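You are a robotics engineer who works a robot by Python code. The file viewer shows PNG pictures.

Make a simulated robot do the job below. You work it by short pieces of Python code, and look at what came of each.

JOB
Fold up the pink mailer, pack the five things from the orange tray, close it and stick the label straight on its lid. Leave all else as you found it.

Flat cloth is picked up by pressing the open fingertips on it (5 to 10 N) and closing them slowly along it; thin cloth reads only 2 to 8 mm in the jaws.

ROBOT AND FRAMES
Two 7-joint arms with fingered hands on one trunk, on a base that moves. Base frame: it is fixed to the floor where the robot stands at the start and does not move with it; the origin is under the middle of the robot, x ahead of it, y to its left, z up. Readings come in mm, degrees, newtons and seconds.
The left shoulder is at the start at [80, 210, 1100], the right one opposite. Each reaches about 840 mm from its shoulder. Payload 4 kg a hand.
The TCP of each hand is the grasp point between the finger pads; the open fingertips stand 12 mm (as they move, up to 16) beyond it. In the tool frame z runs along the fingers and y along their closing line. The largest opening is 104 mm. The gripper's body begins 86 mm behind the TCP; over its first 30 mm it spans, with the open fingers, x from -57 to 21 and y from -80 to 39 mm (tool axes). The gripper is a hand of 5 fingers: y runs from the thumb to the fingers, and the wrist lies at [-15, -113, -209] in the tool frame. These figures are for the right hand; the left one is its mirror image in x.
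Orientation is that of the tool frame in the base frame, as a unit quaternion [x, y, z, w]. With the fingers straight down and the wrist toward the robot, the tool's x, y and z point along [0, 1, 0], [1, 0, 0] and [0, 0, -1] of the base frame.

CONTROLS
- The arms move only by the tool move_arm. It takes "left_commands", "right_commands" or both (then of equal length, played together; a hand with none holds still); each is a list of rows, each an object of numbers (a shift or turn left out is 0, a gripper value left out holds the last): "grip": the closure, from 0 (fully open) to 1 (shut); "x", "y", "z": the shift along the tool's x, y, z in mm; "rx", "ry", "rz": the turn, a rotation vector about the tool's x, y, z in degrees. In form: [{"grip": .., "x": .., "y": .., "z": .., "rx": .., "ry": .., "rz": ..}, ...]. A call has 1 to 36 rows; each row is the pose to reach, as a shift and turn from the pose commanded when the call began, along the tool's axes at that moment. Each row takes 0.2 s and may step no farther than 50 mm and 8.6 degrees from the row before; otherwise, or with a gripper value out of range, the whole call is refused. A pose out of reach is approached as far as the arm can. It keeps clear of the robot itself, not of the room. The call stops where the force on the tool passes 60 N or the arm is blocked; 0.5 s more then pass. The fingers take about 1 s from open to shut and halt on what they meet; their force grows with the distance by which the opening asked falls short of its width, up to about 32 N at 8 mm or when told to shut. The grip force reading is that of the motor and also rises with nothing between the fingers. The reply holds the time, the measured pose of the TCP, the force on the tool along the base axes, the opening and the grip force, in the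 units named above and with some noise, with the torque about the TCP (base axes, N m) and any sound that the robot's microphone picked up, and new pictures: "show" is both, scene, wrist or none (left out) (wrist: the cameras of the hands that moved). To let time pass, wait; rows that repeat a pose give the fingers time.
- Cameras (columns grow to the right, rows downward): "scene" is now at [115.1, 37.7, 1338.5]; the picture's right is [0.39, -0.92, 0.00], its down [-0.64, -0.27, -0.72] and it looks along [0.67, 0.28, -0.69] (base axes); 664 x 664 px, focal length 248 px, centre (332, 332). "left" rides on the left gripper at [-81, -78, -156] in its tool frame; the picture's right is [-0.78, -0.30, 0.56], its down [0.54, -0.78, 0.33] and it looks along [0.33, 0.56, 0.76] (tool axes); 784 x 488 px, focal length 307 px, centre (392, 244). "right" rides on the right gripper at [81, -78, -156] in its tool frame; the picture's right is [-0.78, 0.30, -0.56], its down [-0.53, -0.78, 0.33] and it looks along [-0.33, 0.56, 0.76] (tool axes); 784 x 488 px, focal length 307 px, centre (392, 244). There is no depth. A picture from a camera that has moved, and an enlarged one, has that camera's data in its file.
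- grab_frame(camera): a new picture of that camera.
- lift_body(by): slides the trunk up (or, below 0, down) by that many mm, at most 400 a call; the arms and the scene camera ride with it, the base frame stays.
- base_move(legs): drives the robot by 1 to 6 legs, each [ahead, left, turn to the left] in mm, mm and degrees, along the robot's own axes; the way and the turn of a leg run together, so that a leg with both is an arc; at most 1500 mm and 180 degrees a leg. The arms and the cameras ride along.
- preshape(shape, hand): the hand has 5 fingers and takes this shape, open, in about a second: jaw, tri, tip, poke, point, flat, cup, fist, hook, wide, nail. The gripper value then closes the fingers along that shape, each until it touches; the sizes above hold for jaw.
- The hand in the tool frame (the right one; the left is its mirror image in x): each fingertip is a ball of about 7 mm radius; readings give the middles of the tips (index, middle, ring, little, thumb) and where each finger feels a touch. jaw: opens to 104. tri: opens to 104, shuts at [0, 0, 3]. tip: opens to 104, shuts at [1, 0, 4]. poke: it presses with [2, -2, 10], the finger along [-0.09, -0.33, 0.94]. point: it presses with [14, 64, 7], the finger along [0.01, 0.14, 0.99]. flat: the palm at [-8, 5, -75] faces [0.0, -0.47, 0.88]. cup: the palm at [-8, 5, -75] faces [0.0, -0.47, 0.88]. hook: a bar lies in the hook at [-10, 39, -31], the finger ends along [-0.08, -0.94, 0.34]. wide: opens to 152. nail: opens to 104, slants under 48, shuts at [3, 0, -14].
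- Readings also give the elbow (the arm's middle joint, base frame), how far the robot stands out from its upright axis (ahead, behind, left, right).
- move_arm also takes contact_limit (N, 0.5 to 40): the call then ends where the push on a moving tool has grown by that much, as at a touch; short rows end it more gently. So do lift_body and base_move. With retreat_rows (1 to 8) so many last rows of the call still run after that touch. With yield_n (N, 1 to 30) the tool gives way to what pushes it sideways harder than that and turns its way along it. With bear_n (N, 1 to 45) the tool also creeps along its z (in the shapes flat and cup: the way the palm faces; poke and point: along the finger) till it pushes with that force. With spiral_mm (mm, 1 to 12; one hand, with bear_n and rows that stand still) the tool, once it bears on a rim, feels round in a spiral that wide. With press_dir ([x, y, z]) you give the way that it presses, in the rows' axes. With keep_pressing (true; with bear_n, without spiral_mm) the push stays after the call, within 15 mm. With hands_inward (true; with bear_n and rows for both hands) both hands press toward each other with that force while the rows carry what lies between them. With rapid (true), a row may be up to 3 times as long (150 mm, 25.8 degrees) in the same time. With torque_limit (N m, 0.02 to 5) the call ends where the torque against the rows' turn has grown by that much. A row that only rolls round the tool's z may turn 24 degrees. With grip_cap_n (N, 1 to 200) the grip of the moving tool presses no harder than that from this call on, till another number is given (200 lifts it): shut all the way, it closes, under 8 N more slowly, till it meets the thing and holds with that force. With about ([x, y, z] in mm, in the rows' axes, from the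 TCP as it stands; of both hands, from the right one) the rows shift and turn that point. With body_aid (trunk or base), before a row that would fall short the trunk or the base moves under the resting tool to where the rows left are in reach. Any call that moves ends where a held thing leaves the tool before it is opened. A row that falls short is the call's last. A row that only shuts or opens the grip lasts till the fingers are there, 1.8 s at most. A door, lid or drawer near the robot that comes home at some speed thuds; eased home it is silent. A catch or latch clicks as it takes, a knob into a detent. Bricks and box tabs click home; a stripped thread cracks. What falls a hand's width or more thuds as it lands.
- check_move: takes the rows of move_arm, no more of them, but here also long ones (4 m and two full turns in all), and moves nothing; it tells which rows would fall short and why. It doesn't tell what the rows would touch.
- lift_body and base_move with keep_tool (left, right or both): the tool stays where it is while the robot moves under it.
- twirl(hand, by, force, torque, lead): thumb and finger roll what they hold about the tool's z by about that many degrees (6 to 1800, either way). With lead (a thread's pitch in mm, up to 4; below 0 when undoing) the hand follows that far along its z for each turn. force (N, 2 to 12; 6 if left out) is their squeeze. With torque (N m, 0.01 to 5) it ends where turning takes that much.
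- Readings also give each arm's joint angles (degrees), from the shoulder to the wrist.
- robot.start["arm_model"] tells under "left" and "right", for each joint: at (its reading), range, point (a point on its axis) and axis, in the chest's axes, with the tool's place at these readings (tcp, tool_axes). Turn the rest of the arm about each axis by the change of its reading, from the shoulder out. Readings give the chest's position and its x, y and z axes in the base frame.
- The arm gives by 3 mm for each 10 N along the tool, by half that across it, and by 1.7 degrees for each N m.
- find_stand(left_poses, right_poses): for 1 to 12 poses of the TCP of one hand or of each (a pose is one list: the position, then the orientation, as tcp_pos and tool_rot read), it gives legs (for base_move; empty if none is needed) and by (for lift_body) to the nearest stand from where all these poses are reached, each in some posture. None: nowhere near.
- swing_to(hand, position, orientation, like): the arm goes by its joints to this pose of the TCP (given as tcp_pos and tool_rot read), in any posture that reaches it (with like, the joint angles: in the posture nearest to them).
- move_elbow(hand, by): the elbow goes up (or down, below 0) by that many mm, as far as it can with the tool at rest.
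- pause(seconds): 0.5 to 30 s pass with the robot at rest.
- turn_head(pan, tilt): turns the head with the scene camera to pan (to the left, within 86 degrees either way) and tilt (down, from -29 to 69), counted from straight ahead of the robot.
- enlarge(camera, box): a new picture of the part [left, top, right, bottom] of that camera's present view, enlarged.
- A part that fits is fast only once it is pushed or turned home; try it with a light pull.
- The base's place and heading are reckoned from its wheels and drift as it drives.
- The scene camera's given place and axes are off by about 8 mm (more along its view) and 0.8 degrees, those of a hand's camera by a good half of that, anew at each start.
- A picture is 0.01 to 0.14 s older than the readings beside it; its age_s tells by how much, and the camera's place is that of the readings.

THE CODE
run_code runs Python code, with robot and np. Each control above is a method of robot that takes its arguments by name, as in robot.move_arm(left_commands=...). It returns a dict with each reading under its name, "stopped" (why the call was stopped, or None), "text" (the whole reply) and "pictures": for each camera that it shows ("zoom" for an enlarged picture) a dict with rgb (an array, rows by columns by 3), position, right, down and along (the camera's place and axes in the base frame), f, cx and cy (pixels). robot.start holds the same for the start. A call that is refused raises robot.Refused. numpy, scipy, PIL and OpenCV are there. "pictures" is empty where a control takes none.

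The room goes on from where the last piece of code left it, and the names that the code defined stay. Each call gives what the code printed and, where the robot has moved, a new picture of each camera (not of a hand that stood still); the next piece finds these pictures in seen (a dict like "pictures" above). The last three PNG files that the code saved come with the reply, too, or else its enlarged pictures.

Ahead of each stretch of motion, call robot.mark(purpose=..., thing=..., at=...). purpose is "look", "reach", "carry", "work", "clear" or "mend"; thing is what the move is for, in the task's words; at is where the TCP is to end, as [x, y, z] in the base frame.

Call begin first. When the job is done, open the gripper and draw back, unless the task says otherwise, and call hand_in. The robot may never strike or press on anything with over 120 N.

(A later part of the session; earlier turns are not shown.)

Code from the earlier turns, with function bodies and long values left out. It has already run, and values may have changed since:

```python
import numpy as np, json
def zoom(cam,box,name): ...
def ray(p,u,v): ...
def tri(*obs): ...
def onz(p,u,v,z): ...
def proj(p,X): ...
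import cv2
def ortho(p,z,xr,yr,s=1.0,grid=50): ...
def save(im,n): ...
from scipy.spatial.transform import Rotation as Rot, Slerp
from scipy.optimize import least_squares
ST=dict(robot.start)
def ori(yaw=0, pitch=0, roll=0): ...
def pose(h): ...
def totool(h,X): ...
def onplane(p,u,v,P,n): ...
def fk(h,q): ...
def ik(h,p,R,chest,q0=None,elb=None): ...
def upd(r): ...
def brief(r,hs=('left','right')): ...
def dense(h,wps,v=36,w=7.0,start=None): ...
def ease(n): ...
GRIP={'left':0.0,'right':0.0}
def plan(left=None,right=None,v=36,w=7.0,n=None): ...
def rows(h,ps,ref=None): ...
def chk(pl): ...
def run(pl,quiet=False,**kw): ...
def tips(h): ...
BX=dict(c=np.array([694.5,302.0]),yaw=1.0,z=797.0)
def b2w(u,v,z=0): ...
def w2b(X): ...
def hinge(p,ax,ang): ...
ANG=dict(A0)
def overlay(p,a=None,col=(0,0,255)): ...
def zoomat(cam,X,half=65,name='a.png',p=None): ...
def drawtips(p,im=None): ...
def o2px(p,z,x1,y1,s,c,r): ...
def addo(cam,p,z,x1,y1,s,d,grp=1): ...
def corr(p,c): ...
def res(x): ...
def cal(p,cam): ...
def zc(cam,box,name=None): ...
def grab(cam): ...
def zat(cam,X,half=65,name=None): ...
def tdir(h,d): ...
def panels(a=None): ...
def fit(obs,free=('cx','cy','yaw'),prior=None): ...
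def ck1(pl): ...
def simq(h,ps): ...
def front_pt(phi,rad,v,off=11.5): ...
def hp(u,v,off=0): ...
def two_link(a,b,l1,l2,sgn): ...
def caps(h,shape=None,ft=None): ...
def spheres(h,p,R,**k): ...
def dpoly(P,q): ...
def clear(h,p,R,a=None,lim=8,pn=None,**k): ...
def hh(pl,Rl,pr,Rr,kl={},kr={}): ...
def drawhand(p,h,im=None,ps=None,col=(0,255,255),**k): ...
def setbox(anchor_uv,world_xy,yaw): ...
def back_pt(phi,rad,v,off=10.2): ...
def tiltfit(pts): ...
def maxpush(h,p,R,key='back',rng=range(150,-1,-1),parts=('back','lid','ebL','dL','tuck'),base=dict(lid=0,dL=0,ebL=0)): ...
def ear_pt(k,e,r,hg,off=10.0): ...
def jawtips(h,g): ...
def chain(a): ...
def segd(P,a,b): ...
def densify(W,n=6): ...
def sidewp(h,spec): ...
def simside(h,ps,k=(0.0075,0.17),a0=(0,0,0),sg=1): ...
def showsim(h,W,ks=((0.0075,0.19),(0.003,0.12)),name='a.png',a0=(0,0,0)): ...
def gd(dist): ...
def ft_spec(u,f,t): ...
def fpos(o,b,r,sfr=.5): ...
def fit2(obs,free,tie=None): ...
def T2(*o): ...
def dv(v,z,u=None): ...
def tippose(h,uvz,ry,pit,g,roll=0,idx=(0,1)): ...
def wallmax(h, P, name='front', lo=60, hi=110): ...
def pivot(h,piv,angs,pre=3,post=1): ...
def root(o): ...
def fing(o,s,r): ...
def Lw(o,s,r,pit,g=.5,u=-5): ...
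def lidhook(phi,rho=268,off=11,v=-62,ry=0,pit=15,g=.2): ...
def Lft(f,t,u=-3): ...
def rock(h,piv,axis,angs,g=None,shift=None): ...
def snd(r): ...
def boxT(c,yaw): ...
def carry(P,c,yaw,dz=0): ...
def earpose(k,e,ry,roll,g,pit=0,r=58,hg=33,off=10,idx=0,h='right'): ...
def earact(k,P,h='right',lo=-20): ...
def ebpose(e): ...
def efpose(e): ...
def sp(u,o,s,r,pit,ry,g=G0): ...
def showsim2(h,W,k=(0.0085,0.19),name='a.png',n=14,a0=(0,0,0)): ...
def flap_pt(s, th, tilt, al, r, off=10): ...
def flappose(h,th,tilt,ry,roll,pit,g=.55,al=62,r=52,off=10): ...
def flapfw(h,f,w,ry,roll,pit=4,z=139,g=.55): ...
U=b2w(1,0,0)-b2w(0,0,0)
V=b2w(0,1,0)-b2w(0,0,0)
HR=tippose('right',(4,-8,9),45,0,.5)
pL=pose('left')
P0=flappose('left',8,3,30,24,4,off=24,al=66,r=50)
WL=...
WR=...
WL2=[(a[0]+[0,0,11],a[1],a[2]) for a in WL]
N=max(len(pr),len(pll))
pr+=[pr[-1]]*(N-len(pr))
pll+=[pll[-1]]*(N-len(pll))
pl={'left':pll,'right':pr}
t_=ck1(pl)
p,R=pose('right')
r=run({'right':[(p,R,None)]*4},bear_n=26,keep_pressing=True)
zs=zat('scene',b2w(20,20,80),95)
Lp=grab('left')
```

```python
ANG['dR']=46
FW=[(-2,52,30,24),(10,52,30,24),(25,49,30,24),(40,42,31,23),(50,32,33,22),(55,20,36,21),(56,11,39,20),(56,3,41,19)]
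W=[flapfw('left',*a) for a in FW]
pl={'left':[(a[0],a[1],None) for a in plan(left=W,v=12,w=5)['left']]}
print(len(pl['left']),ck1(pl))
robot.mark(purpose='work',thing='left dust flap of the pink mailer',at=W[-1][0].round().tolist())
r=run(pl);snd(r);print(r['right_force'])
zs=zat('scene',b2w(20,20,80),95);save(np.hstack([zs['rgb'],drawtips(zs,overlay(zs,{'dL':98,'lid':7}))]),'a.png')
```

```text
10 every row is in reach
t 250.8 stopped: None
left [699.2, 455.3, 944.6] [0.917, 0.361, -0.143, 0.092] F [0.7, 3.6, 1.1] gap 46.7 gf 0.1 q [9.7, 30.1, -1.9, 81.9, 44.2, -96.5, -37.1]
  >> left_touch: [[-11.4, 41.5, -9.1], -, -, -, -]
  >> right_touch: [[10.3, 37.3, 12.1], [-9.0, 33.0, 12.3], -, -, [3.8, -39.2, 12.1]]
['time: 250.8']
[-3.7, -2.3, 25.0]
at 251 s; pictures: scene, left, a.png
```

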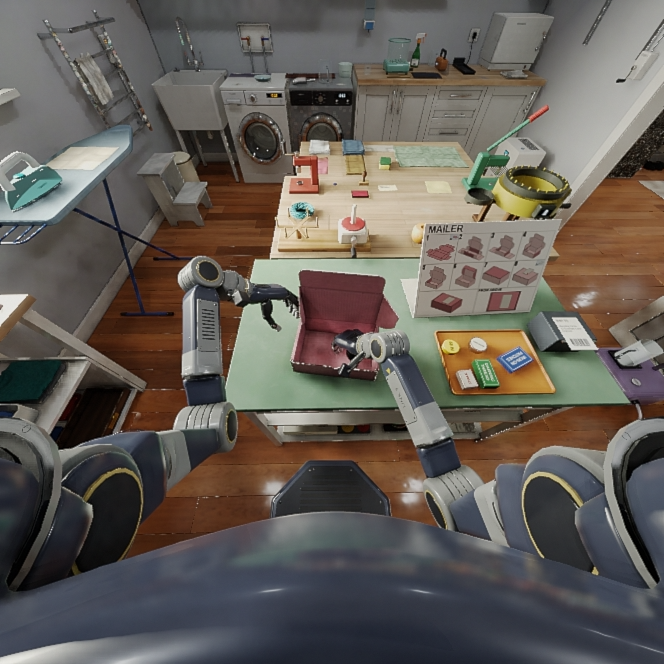

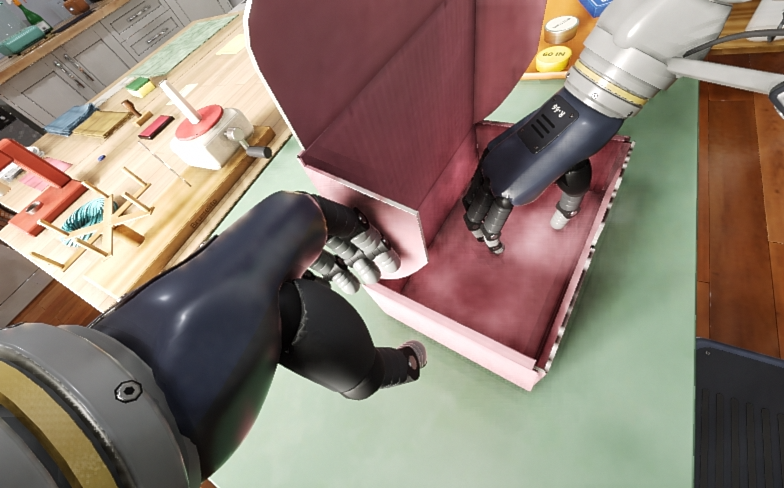

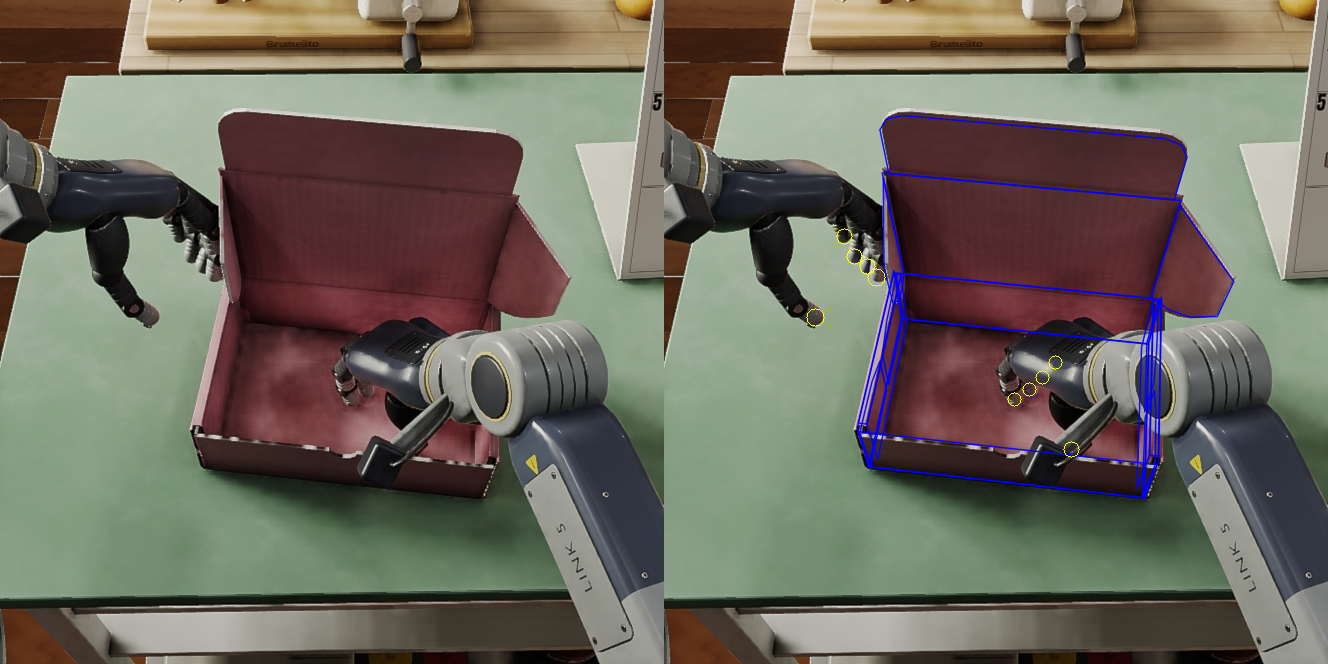

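```python
ANG.update(dL=98,lid=6)
zt=zc('scene',[432,305,562,435],'a.png')
zt1=zc('scene',[436,330,506,400],'b.png');zt2=zc('scene',[480,330,550,400],'c.png')
print(zt['position'])
```

```text
[ 296.64791136  336.87452466 1494.5302305 ]
at 251 s; pictures: a.png, b.png, c.png
```

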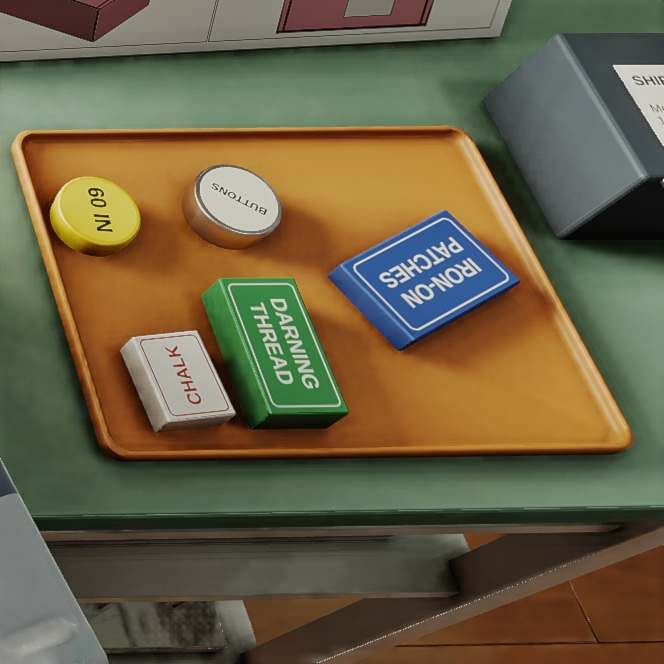

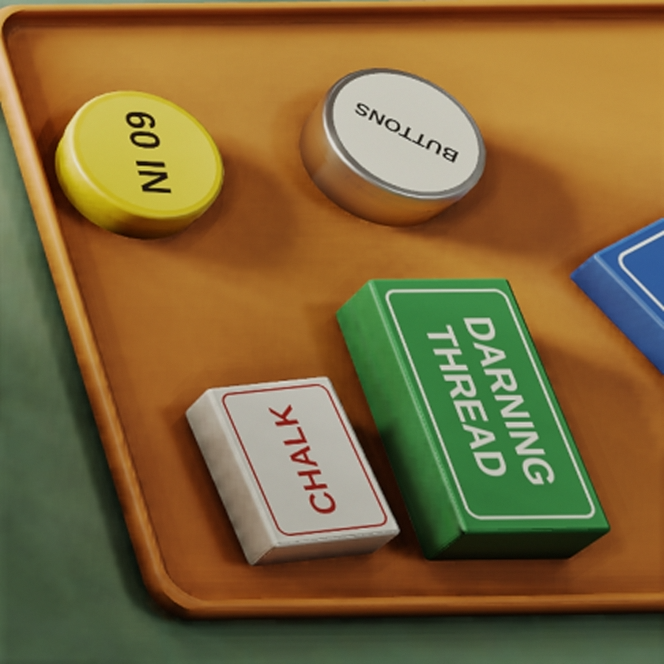

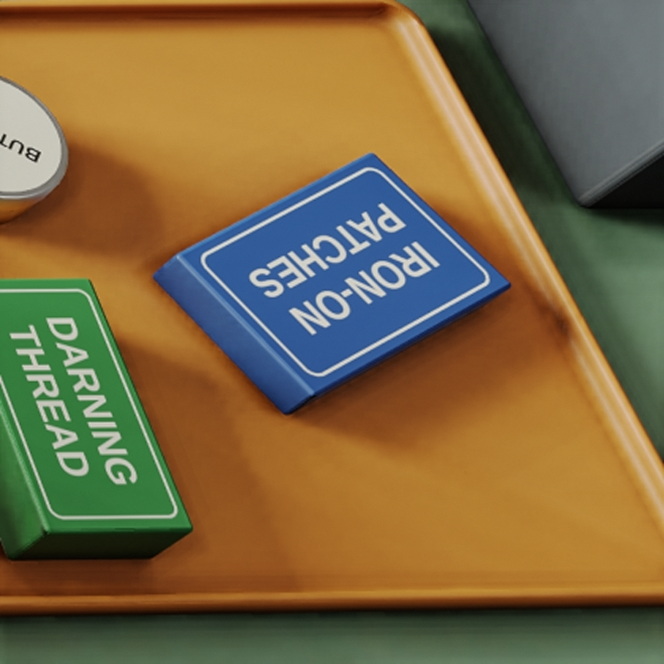

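```python
ZT=803.5
def cub(x,z0=ZT):
    cx,cy,a,l,w,h=x;R_=Rot.from_euler('z',a,degrees=True).as_matrix()
    return np.array([R_@[i*l/2,j*w/2,k*h]+[cx,cy,z0] for k in(1,0) for i,j in((1,1),(1,-1),(-1,-1),(-1,1))])
def fitcub(x0,obs,z0=ZT):
    f=lambda x:np.concatenate([(proj(p,cub(x,z0)[i])-[u,v])*((cub(x,z0)[i]-p['position'])@p['along'])/p['f'] for p,i,u,v in obs])
    s=least_squares(f,x0);print(s.x.round(1),abs(s.fun).max().round(1));return s.x
IT={}
IT['chalk']=fitcub([590,-60,0,60,40,20],[(zt1,0,207,389),(zt1,1,327,377),(zt1,2,399,533),(zt1,3,276,546),(zt1,4,186,411),(zt1,7,252,565),(zt1,6,372,553)])
IT['thread']=fitcub([610,-120,0,90,45,30],[(zt1,0,369,279),(zt1,1,509,279),(zt1,2,610,530),(zt1,3,463,531),(zt1,4,336,312),(zt1,7,427,559),(zt1,6,571,558)])
IT['patches']=fitcub([650,-230,-55,85,60,20],[(zt2,0,373,153),(zt2,1,511,285),(zt2,2,315,396),(zt2,3,178,254),(zt2,7,153,276),(zt2,6,288,415)])
def cyl(x,z0=ZT,n=90):
    cx,cy,r_,h=x;t=np.linspace(0,2*np.pi,n);return [np.c_[cx+r_*np.cos(t),cy+r_*np.sin(t),np.full(n,z)] for z in(z0+h,z0)]
def fitcyl(x0,obs,z0=ZT):
    def f(x):
        o=[]
        for p,(l,t,r_,b) in obs:
            uv=np.array([proj(p,X) for X in np.vstack(cyl(x,z0))]);sc=((np.r_[x[:2],z0]-p['position'])@p['along'])/p['f']
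            o+=list((np.r_[uv.min(0),uv.max(0)]-[l,t,r_,b])*sc)
        return np.array(o)
    s=least_squares(f,x0);print(s.x.round(1),abs(s.fun).max().round(1));return s.x
zl=zc('left',[515,0,625,80],'c.png')
IT['tape']=fitcyl([720,-50,26,18],[(zt1,(55,91,224,238))])
IT['buttons']=fitcyl([725,-130,26,22],[(zt1,(301,68,486,225))])
print([onz(zt,u,v,815).tolist() for u,v in((15,135),(465,128),(634,440),(105,455))])
def drawit(p,names=None):
    im=np.ascontiguousarray(p['rgb']).copy()
    for k,x in IT.items():
        if names and k not in names: continue
        z0=IZ.get(k,ZT)
        if len(x)==6:
            q=cub(x,z0);L=[q[:4],q[4:]]+[q[[i,i+4]] for i in range(4)]
        else: L=cyl(x,z0,40)
        for q in L:
            if min((q-p['position'])@p['along'])<10: continue
            uv=np.array([proj(p,X) for X in q])-.5
            if abs(uv).max()<5000: cv2.polylines(im,[(uv*16).astype(np.int32)],True,(0,255,255),1,cv2.LINE_AA,4)
    return im
IZ={}
save(drawit(zt1),'a.png');save(drawit(zl),'c.png')
```

```text
[586.2 -64.2   6.4  51.8  38.9  16.3] 0.3
[ 603.2 -124.2    0.7   84.5   44.8   22.2] 0.4
[ 653.1 -235.4  -64.    88.8   55.4   14.5] 0.3
[697.8 -48.2  25.5  10.9] 0.0
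[ 703.4 -134.6   26.    16.5] 0.0
[[754.7, -8.9, 815.0], [761.2, -304.8, 815.0], [549.9, -308.7, 815.0], [540.9, -9.2, 815.0]]
at 251 s; pictures: a.png, c.png
```

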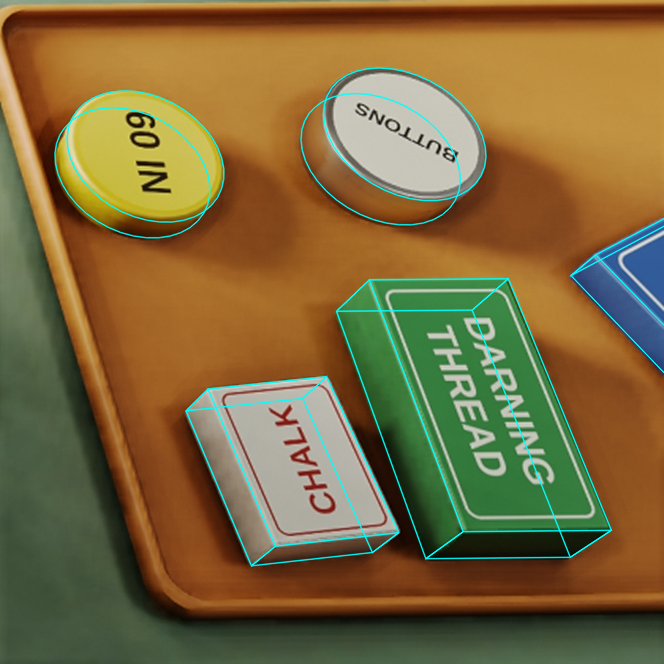

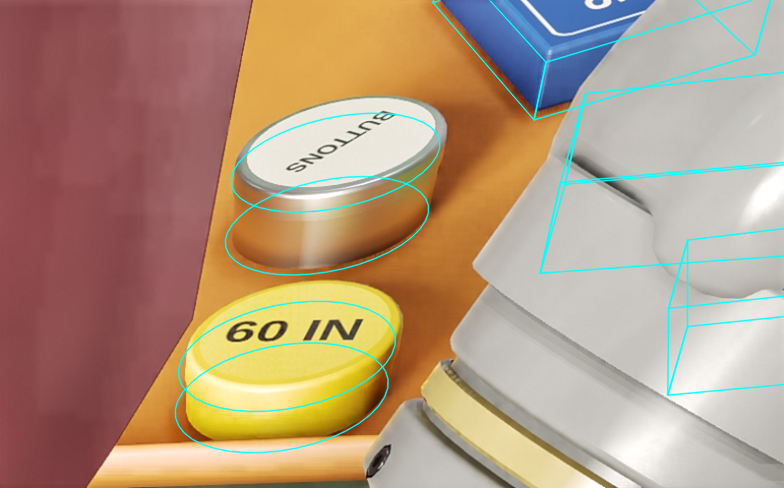

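```python
ZT=805.5
def gopen(w): return float(np.interp(-w,[-104,-83,-51.5,0],[0,.2,.5,1]))
def grasp(xy,zc_,yaw,w,dx=-2.5,roll=0):
    R_=ori(yaw,0,roll);return (np.r_[xy,zc_]-R_@np.array([dx,0,4.3]),R_,gopen(w))
G=grasp(IT['buttons'][:2],ZT+10,-3,66)
Hv=(G[0]+[-8,8,85],G[1],G[2])
p0,R0_=pose('right');GRIP['right']=.5
WR=[(p0+[0,0,62],R0_,.5),(b2w(-34,-45,120),ori(BX['yaw']+36),.48),(b2w(-52,-140,128),ori(BX['yaw']+22),.45),(b2w(-25,-260,120),ori(5),.4),(Hv[0]+[0,0,11],Hv[1],Hv[2])]
pL=pose('left');GRIP['left']=.55
LW=(b2w(-5,265,165),ori(BX['yaw']-38,8,-14),.45)
WL=[flapfw('left',56,26,41,19),flapfw('left',56,55,41,18),LW]
pr=plan(right=WR,v=42,w=7.5)['right'];pll=plan(left=WL,v=20,n=8)['left']
pr=[(p0,R0_,None)]*2+pr;pll+=[pll[-1]]*(len(pr)-len(pll));pl={'left':pll,'right':pr}
for a,b in zip(pll,pr): print(b[0].round(),clear('right',b[0]-[0,0,11],b[1],lim=14,ft=jawtips('right',b[2] or .5)))
print(len(pr),ck1(pl))
for z in(12,100):
    Pp=grasp(b2w(-12,70,0)[:2],BX['z']+z,BX['yaw'],52);print(hh(LW[0],LW[1],Pp[0],Pp[1]),clear('right',Pp[0],Pp[1],{'dL':46,'lid':5},lim=15,ft=jawtips('right',.42)))
```

```text
[654. 292. 814.] [('base', 't2', -9), ('base', 't4', -6), ('base', 't1', -6), ('table', 't4', -10), ('table', 't0', -9), ('table', 't1', -8)]
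[654. 292. 814.] [('base', 't2', -9), ('base', 't4', -6), ('base', 't1', -6), ('table', 't4', -10), ('table', 't0', -9), ('table', 't1', -8)]
[654. 292. 829.] [('base', 't4', 1), ('base', 't0', 2), ('base', 't1', 2), ('table', 't4', 5), ('table', 't0', 6), ('table', 't1', 7)]
[654. 292. 860.] []
[650. 288. 902.] []
[636. 272. 925.] []
[620. 235. 930.] []
[610. 190. 931.] [('dR', 'f2', 13)]
[611. 150. 930.] [('dR', 'f0', 13)]
[616. 109. 927.] []
[621.  69. 924.] []
[629.  30. 922.] []
[641.  -9. 920.] []
[655. -46. 918.] []
[673. -84. 917.] []
[ 688. -111.  916.] []
[ 695. -124.  916.] []
17 right hand would fall short: row 6, 7, 8, 9 (row 6: joint 5, 7 at its end (1 is at the shoulder); short by 27.0 mm and 6.0 degrees; another posture of the arm reaches the last pose; with body_aid the robot looks for a place from w
('t0', 'cam', 103) [('base', 't4', 3), ('base', 't0', 3), ('base', 't1', 3), ('front', 'th2', 13), ('table', 't4', 7), ('table', 't0', 7), ('table', 't1', 8)]
('cam', 'cam', 93) []
at 251 s; pictures: scene
```

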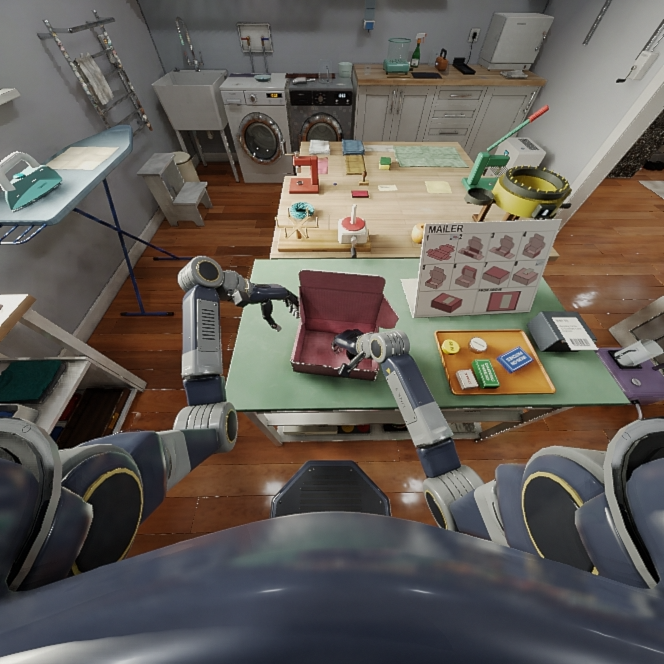

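```python
CH=np.array(ST['chest position']);q0=np.array(ST['right_joint angles'])
S0=(b2w(-56,-130,135),ori(BX['yaw']+45),.45)
qa,e=ik('right',S0[0],S0[1],CH,q0);print(qa,e)
qb,e=ik('right',Hv[0],Hv[1],CH,[-20,20,20,80,10,-70,-10]);print(qb,e,(fk('right',qb)[2]+CH)[3].round())
for t in np.linspace(0,1,11):
    q=qa+(qb-qa)*t;P,R_,_=fk('right',q);P=P+CH
    print(P.round(),(R_[:,2]).round(2),clear('right',P,R_,{'dL':46,'lid':5},lim=60,ft=jawtips('right',.4)))
WR=[(p0+[0,0,62],R0_,.5),(b2w(-34,-45,126),ori(BX['yaw']+46),.46),(S0[0]+[0,0,11],S0[1],gopen(66))]
pr=[(p0,R0_,None)]*2+plan(right=WR,v=36,w=7.5)['right'];pll=plan(left=WL,v=20,n=len(pr))['left']
pl={'left':pll,'right':pr};print(len(pr),ck1(pl))
for b in pr[3:]: print(b[0].round(),clear('right',b[0]-[0,0,11],b[1],lim=14,ft=jawtips('right',b[2] or .5)))
```

```text
[  17.    7.  -16.  117. -156.   92.  149.] 0.0
[ 19.  31.  30.  81.  11. -82. -45.] 0.0 [ 409.   86. 1002.]
[610. 195. 943.] [ 0.02  0.   -1.  ] [('lid', 'f2', 57), ('lid', 'f3', 57), ('lid', 't2', 59), ('efR', 't1', 60), ('oR', 't1', 53), ('oR', 't0', 56), ('oR', 't2', 57), ('sR', 't1', 53), ('sR', 't0', 54), ('sR', 't2', 57), ('iR', 't1', 53), ('iR', 't0', 54), ('iR', 't2', 57), ('dR', 'f3', 17), ('dR', 't3', 20), ('dR', 'f2', 31)]
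[683. 212. 999.] [ 0.41  0.15 -0.9 ] [('lid', 't2', -4), ('lid', 't3', 1), ('lid', 'f2', 4), ('tuck', 't3', -9), ('tuck', 'f3', -8), ('tuck', 'f2', -6), ('dR', 't3', 9), ('dR', 't2', 12), ('dR', 'f3', 20)]
[ 744.  195. 1078.] [ 0.74  0.21 -0.64] [('lid', 't4', 30), ('lid', 'th2', 43), ('tuck', 'f0', 20), ('tuck', 't0', 21), ('tuck', 't4', 27), ('dR', 't4', 34), ('dR', 'th2', 45)]
[ 784.  132. 1159.] [ 0.95  0.08 -0.32] []
[ 799.   29. 1213.] [ 0.97 -0.21 -0.1 ] []
[ 789.  -89. 1218.] [ 0.84 -0.54 -0.1 ] []
[ 764. -189. 1170.] [ 0.61 -0.73 -0.3 ] []
[ 735. -244. 1085.] [ 0.36 -0.71 -0.6 ] []
[ 713. -242.  995.] [ 0.16 -0.51 -0.84] []
[ 702. -194.  928.] [ 0.04 -0.24 -0.97] []
[ 697. -122.  903.] [ 0.    0.01 -1.  ] []
9 every row is in reach
[654. 292. 867.] []
[650. 288. 903.] []
[638. 276. 930.] []
[627. 253. 942.] []
[614. 217. 948.] []
[607. 195. 949.] []
at 251 s; pictures: scene
```

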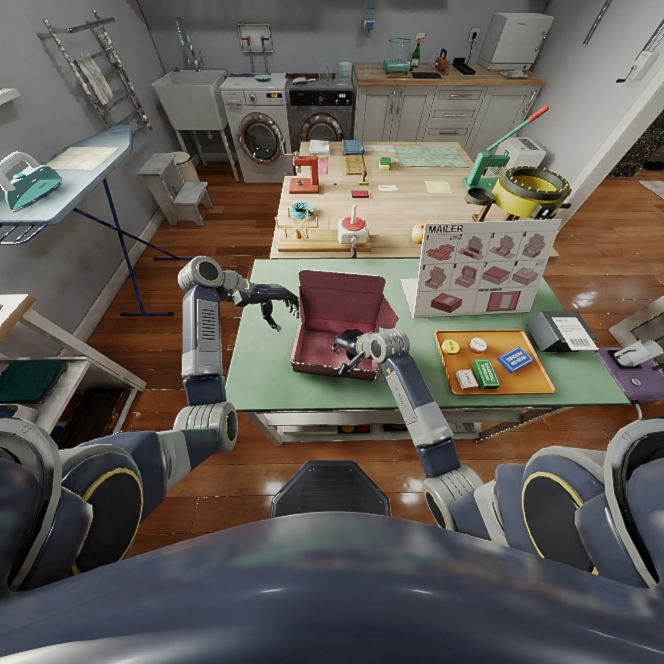

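```python
def swsim(S0,E,like=[-20,20,20,80,10,-70,-10]):
    qa,e=ik('right',S0[0],S0[1],CH,q0);qb,e2=ik('right',E[0],E[1],CH,like);print(qa,e,qb,e2)
    d=(E[0]-S0[0]);d/=np.linalg.norm(d);mx=0
    for t in np.linspace(0,1,11):
        q=qa+(qb-qa)*t;P,R_,_=fk('right',q);P=P+CH;dev=np.linalg.norm(np.cross(P-S0[0],d));mx=max(mx,dev)
        c=clear('right',P,R_,{'dL':46,'lid':5},lim=70,ft=jawtips('right',.4))
        print('  ',P.round(),int(dev),min(c,key=lambda x:x[2]) if c else '')
    return qa,qb
S0=(np.array([590,30,925.]),ori(30,20),gopen(66));E=(np.array([675,-125,905.]),ori(-3,0))
swsim(S0,E);swsim(S0,E,[-60,-20,60,80,-20,-50,20])
S0=(np.array([590,30,925.]),ori(30,45),gopen(66));swsim(S0,E,[-60,-20,60,80,-20,-50,20])
```

```text
[  40.    0.    9.  109. -125.   91.  112.] 0.0 [ 20.  29.  31.  85.  12. -84. -46.] 0.0
   [590.  28. 926.] 1 
   [661. -12. 996.] 89 
   [ 699.  -70. 1075.] 171 
   [ 702. -143. 1139.] 236 
   [ 681. -220. 1168.] 273 
   [ 652. -287. 1152.] 278 
   [ 631. -326. 1100.] 250 
   [ 627. -326. 1029.] 197 
   [ 640. -287.  962.] 129 
   [ 661. -216.  919.] 60 
   [ 676. -129.  908.] 3 
[  40.    0.    9.  109. -125.   91.  112.] 0.0 [-93. -51. 101.  85.  53. -58.  -6.] 0.0
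   [590.  28. 926.] 1 
   [631.  56. 956.] 56 
   [651.  51. 981.] 85 
   [656.  14. 989.] 85 
   [651. -45. 977.] 64 
   [ 639. -110.  950.] 47 
   [ 626. -169.  919.] 65 
   [ 620. -208.  893.] 87 ('table', 't4', 59)
   [ 628. -217.  879.] 87 ('table', 't4', 52)
   [ 650. -191.  883.] 56 ('table', 't4', 64)
   [ 678. -127.  908.] 4 
[ 44.  -5.  14.  96. -97.  89.  91.] 0.0 [-93. -51. 101.  85.  53. -58.  -6.] 0.0
   [592.  34. 928.] 4 
   [617.  21. 951.] 34 
   [625. -14. 959.] 40 
   [619. -65. 950.] 40 
   [ 605. -122.  928.] 62 
   [ 591. -176.  903.] 98 ('table', 't4', 62)
   [ 583. -219.  882.] 126 ('table', 't4', 45)
   [ 589. -241.  869.] 134 ('table', 't4', 37)
   [ 610. -236.  867.] 114 ('table', 't4', 42)
   [ 644. -198.  879.] 65 ('table', 't4', 61)
   [ 678. -127.  908.] 4
at 251 s; pictures: none, as the robot has not moved
```

```python
S0=(np.array([590,40,965.]),ori(36,14),gopen(66));E=(np.array([680,-122,950.]),ori(-3,0))
WR=[(p0+[0,0,62],R0_,.5),(b2w(-34,-45,126),ori(BX['yaw']+46),.46),(b2w(-58,-135,150),ori(BX['yaw']+46,4),.42),(S0[0]+[0,0,11],S0[1],S0[2])]
pr=[(p0,R0_,None)]*2+plan(right=WR,v=40,w=7.5)['right'];pll=plan(left=WL,v=20,n=8)['left'];pll+=[pll[-1]]*(len(pr)-8)
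pl={'left':pll,'right':pr};t_=ck1(pl);print(len(pr),t_)
for b in pr[4:]: print(b[0].round(),clear('right',b[0]-[0,0,11],b[1],lim=14,ft=jawtips('right',b[2] or .5)))
assert 'every row' in t_
robot.mark(purpose='clear',thing='pink mailer',at=S0[0].round().tolist())
r=run(pl);snd(r);ANG.update(dL=46,lid=5)
q0=np.array(ST['right_joint angles']);qa,qb=swsim(pose('right'),E)
```

```text
14 every row is in reach
[653. 291. 891.] []
[641. 280. 926.] []
[628. 259. 939.] []
[613. 223. 948.] []
[604. 186. 954.] []
[598. 152. 961.] []
[594. 117. 967.] []
[591.  81. 972.] []
[590.  53. 975.] []
[590.  40. 976.] []
t 254.9 stopped: None
left [707.4, 580.2, 966.7] [0.911, 0.388, -0.087, 0.11] F [0.2, -0.4, -0.8] gap 56.5 gf 0.1 q [23.5, 33.7, 3.4, 80.9, 46.3, -103.7, -49.5]
right [588.7, 39.2, 962.1] [0.449, 0.886, 0.105, 0.05] F [0.0, 0.4, -0.1] gap 64.7 gf 0.1 q [38.7, 8.3, 6.7, 112.8, -129.1, 103.9, 119.5]
['time: 254.9']
[  38.    9.    6.  112. -130.  103.  120.] 0.0 [ 20.  33.  29.  88.  10. -91. -43.] 0.0
   [590.  40. 962.] 2 
   [ 672.   20. 1036.] 100 
   [ 719.  -21. 1129.] 193 
   [ 727.  -87. 1211.] 266 
   [ 707. -171. 1254.] 307 
   [ 678. -253. 1245.] 309 
   [ 656. -309. 1189.] 272 
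   [ 652. -322. 1105.] 205 
   [ 663. -286. 1024.] 126 
   [ 677. -212.  968.] 51 
   [ 681. -120.  948.] 3
at 255 s; pictures: scene, right, left
```

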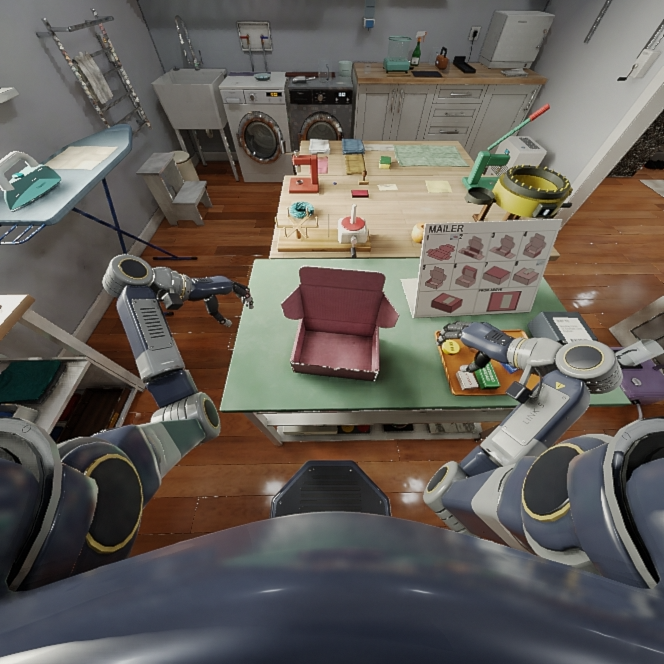

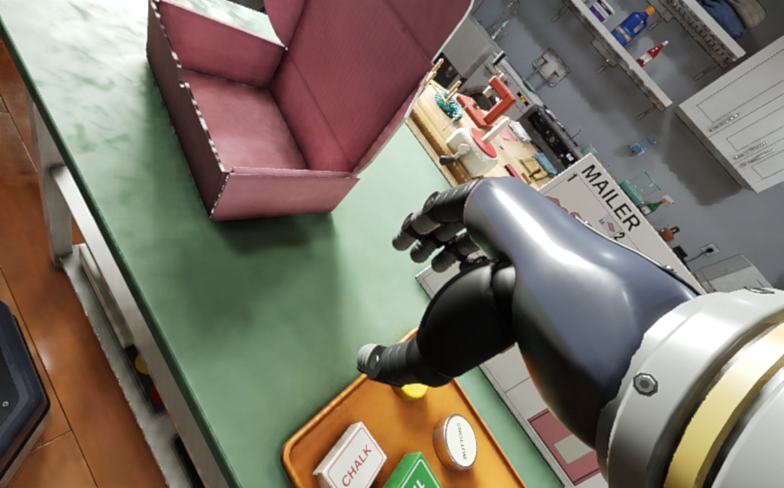

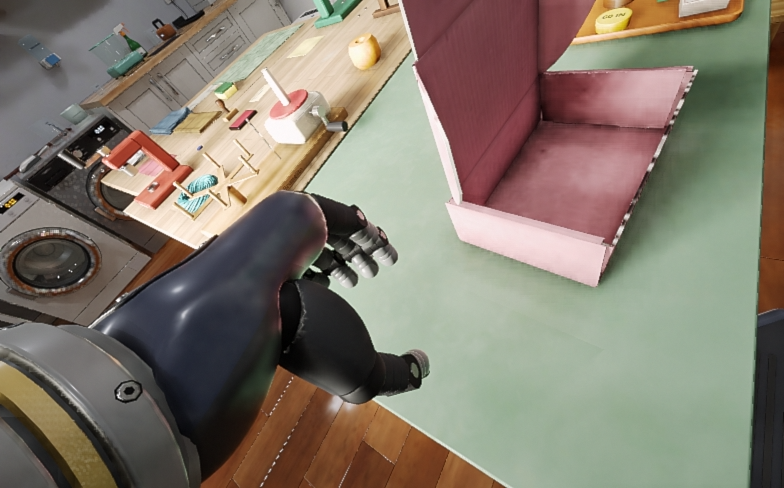

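```python
zs=zat('scene',b2w(0,0,110),68);save(np.hstack([zs['rgb'],overlay(zs)]),'a.png')
zr=zc('right',[120,0,500,237]);zl=zc('left',[380,30,780,300])
save(np.hstack([np.vstack([zr['rgb'],overlay(zr)]),np.vstack([zl['rgb'],overlay(zl)])]),'b.png')
zr2=zc('right',[280,345,510,488]);save(np.vstack([zr2['rgb'],drawit(zr2)]),'c.png')
```

```text
at 255 s; pictures: a.png, b.png, c.png
```

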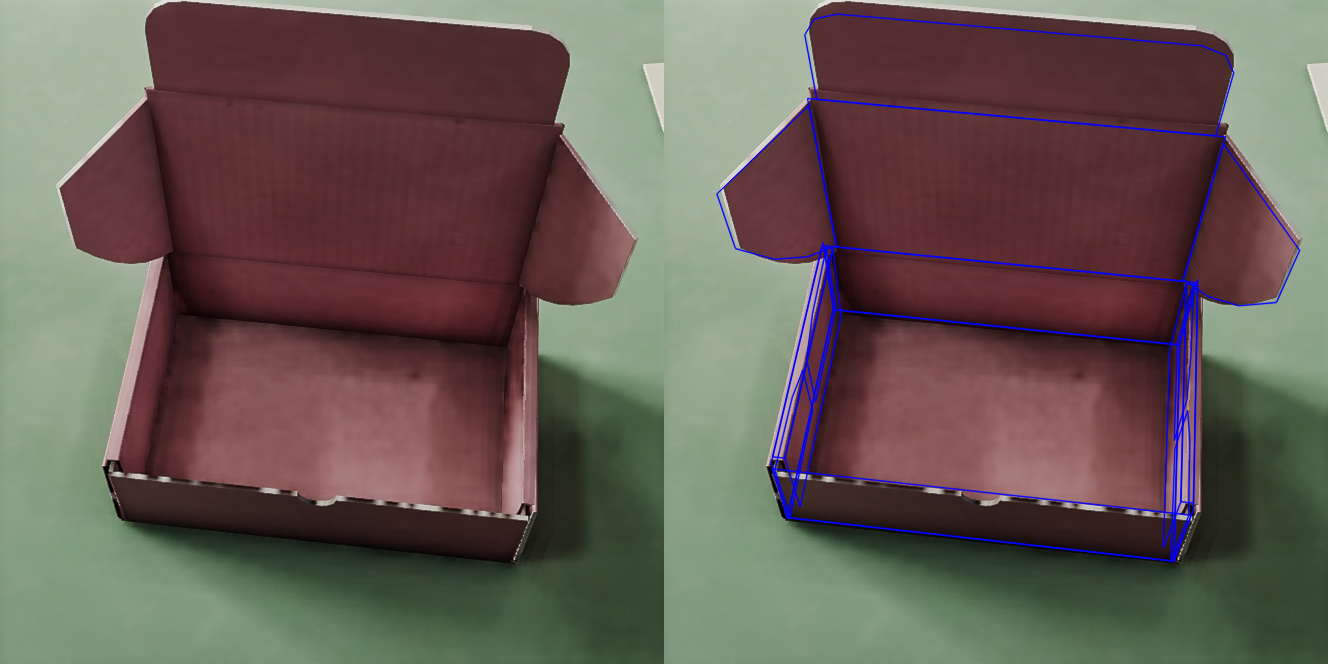

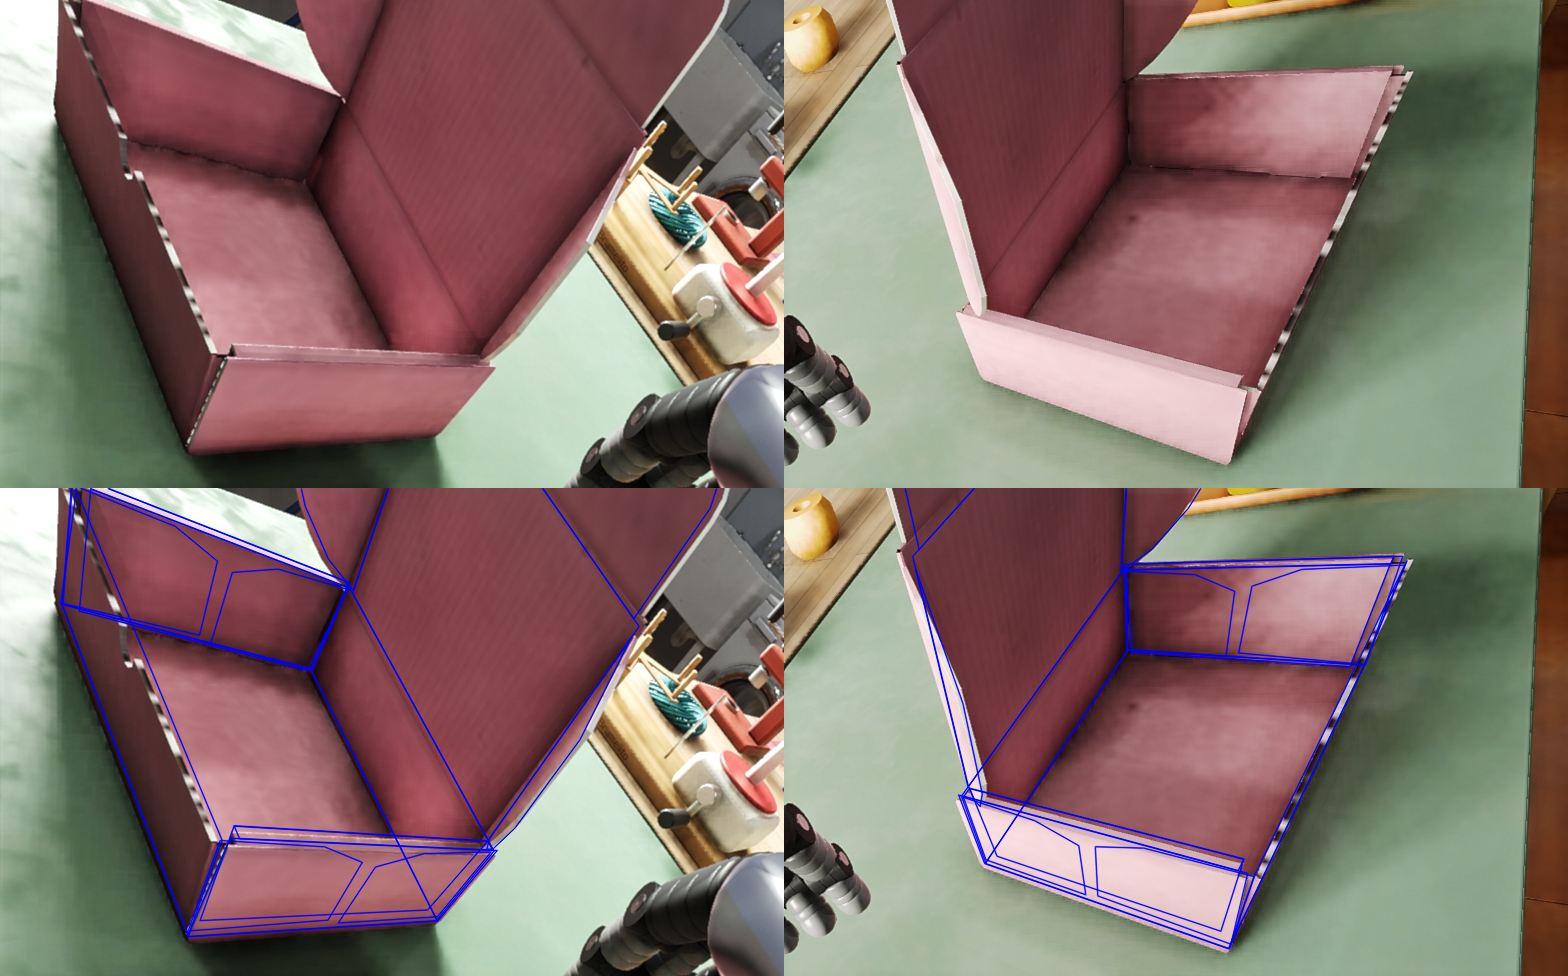

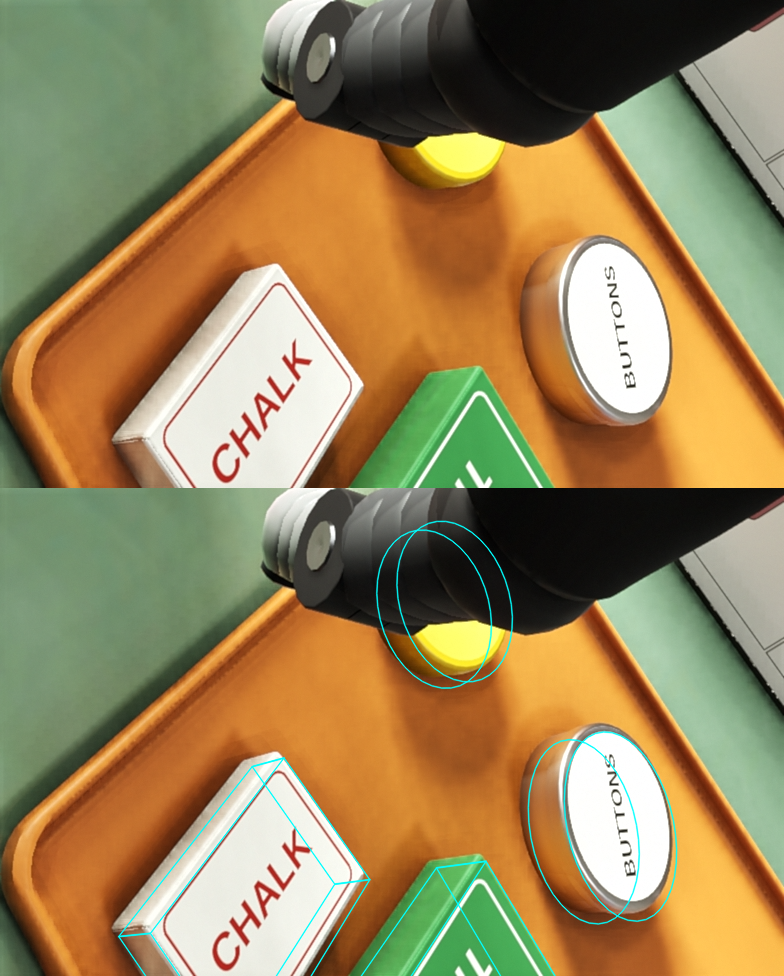

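```python
ANG.update(lid=2,dL=48,dR=45)
ZSb,ZRb,ZLb,ZR2=zs,zr,zl,zr2
E=(np.array([685,-126,935.]),ori(-3,0))
robot.mark(purpose='reach',thing='buttons tin',at=E[0].tolist())
try:
    r=upd(robot.swing_to(hand='right',position=E[0].tolist(),orientation=Rot.from_matrix(E[1]).as_quat().tolist(),like=[0,20,30,85,10,-85,-30]));brief(r);snd(r)
    Rp=grab('right');save(drawtips(Rp,drawit(Rp)),'b.png')
except robot.Refused as e: print('refused',e)
```

```text
t 261.0 stopped: None
left [707.5, 580.1, 966.6] [0.911, 0.388, -0.087, 0.11] F [0.2, -0.1, -0.3] gap 56.5 gf 0.0 q [23.5, 33.7, 3.5, 81.0, 46.3, -103.8, -49.5]
right [684.0, -125.3, 934.6] [0.725, 0.688, -0.003, 0.0] F [-0.4, 0.0, 0.3] gap 64.8 gf 0.0 q [15.8, 33.7, 36.8, 86.8, 7.4, -89.2, -47.5]
['time: 261.0']
at 261 s; pictures: scene, right, b.png
```

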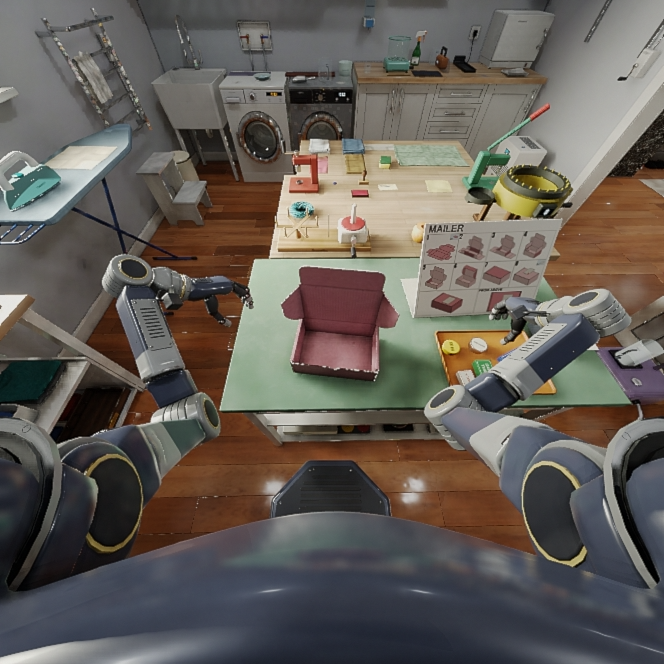

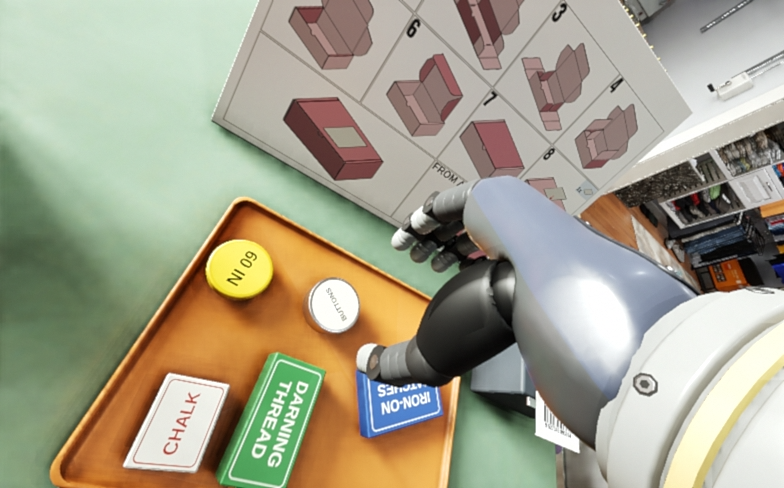

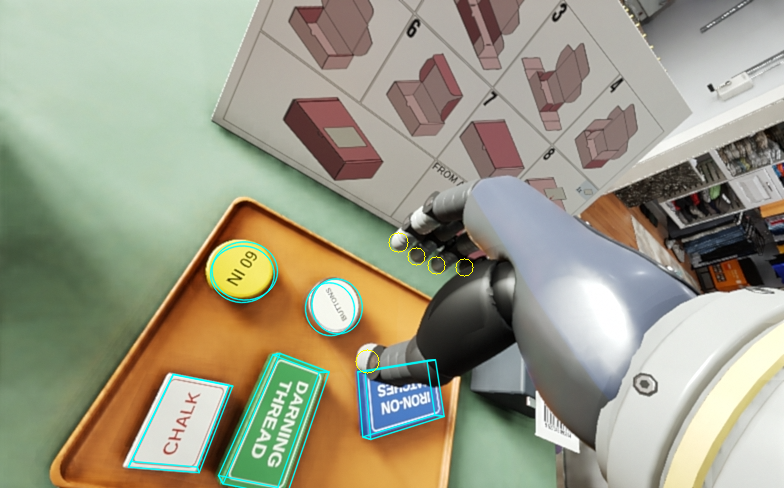

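```python
ra=zc('right',[190,215,390,340],'a.png');rb=zc('right',[110,340,345,487],'b.png');rc=zc('right',[340,355,470,436],'c.png')
```

```text
at 261 s; pictures: a.png, b.png, c.png
```

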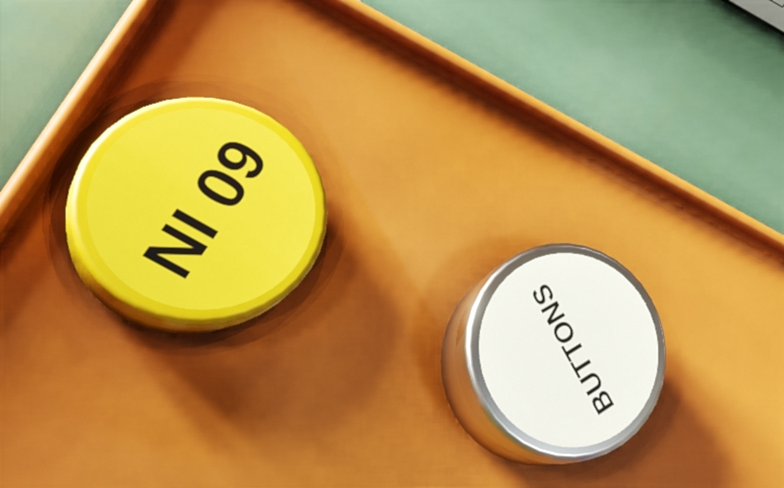

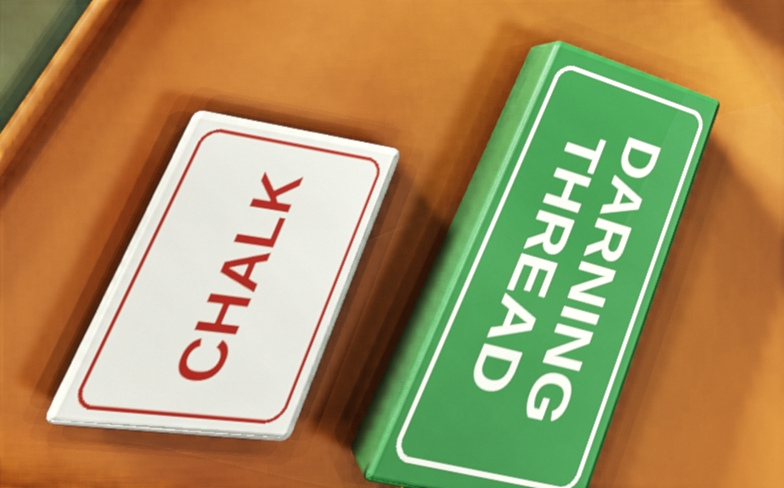

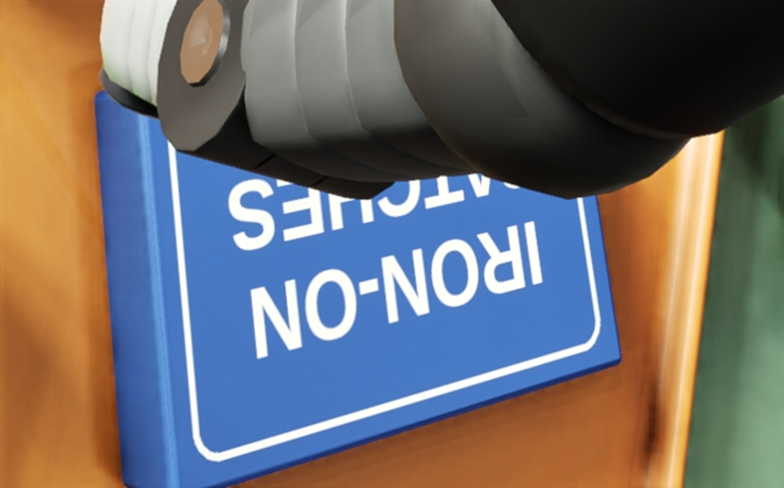

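```python
OB={'chalk':[(zt1,0,207,389),(zt1,1,327,377),(zt1,2,399,533),(zt1,3,276,546),(zt1,4,186,411),(zt1,7,252,565),(zt1,6,372,553),(ZR2,0,275,264),(ZR2,1,363,385),(ZR2,3,153,440),(ZR2,4,243,272),(ZR2,7,113,440),(rb,0,203,112),(rb,1,399,150),(rb,2,288,439),(rb,3,49,421)],
'thread':[(zt1,0,369,279),(zt1,1,509,279),(zt1,2,610,530),(zt1,3,463,531),(zt1,4,336,312),(zt1,7,427,559),(zt1,6,571,558),(ZR2,0,480,366),(ZR2,4,428,373),(rb,0,560,41),(rb,1,719,103),(rb,3,377,481),(rb,4,531,47),(rb,7,356,455)],
'patches':[(zt2,0,373,153),(zt2,1,511,285),(zt2,2,315,396),(zt2,3,178,254),(zt2,7,153,276),(zt2,6,288,415),(rc,1,621,361),(rc,7,95,95)],
'tape':[(zt1,(55,91,224,238)),(ra,(66,97,327,333))],'buttons':[(zt1,(301,68,486,225)),(ra,(442,244,665,464)),(ZR2,(520,236,672,426))]}
keys=list(OB);x0=np.concatenate([IT[k] for k in keys]+[[804,0,0]])
def unpack(x):
    o={};i=0
    for k in keys: n=len(IT[k]);o[k]=x[i:i+n];i+=n
    return o,x[-3],np.r_[x[-2:],0]
def ff(x):
    it,z0,off=unpack(x);o=[]
    for k in keys:
        for ob in OB[k]:
            p=ob[0];of=off if (p is zt1 or p is zt2) else 0
            if len(it[k])==6:
                X=cub(it[k],z0)[ob[1]]+of;o+=list((proj(p,X)-ob[2:])*((X-p['position'])@p['along'])/p['f'])
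            else:
                uv=np.array([proj(p,X+of) for X in np.vstack(cyl(it[k],z0,60))]);sc=((np.r_[it[k][:2],z0]-p['position'])@p['along'])/p['f'];o+=list((np.r_[uv.min(0),uv.max(0)]-ob[1])*sc)
    return np.array(o)
s=least_squares(ff,x0,loss='soft_l1');it,z0,off=unpack(s.x)
print({k:v.round(1).tolist() for k,v in it.items()},z0.round(1),off.round(1),abs(s.fun).max().round(1),s.fun.std().round(2))
IT.update(it);ZT=float(z0)
Rp=grab('right')
print('rim',T2.__name__,tri((Rp,238,198),(zt,17,131)),tri((Rp,52,472),(zt,103,457)))
```

```text
{'chalk': [586.1, -62.1, 6.6, 51.6, 38.9, 16.7], 'thread': [603.2, -122.0, 1.1, 84.6, 44.4, 22.7], 'patches': [653.5, -233.6, -63.9, 89.4, 55.4, 14.2], 'tape': [696.7, -44.6, 24.4, 15.9], 'buttons': [703.2, -131.5, 25.6, 18.4]} 804.5 [-0.6 -1.3  0. ] 1.9 0.47
rim T2 (array([755.4, -10.1, 816.4]), [1.3, 1.3]) (array([545.1, -14.3, 801.2]), [0.7, 0.7])
at 261 s; pictures: none, as the robot has not moved
```

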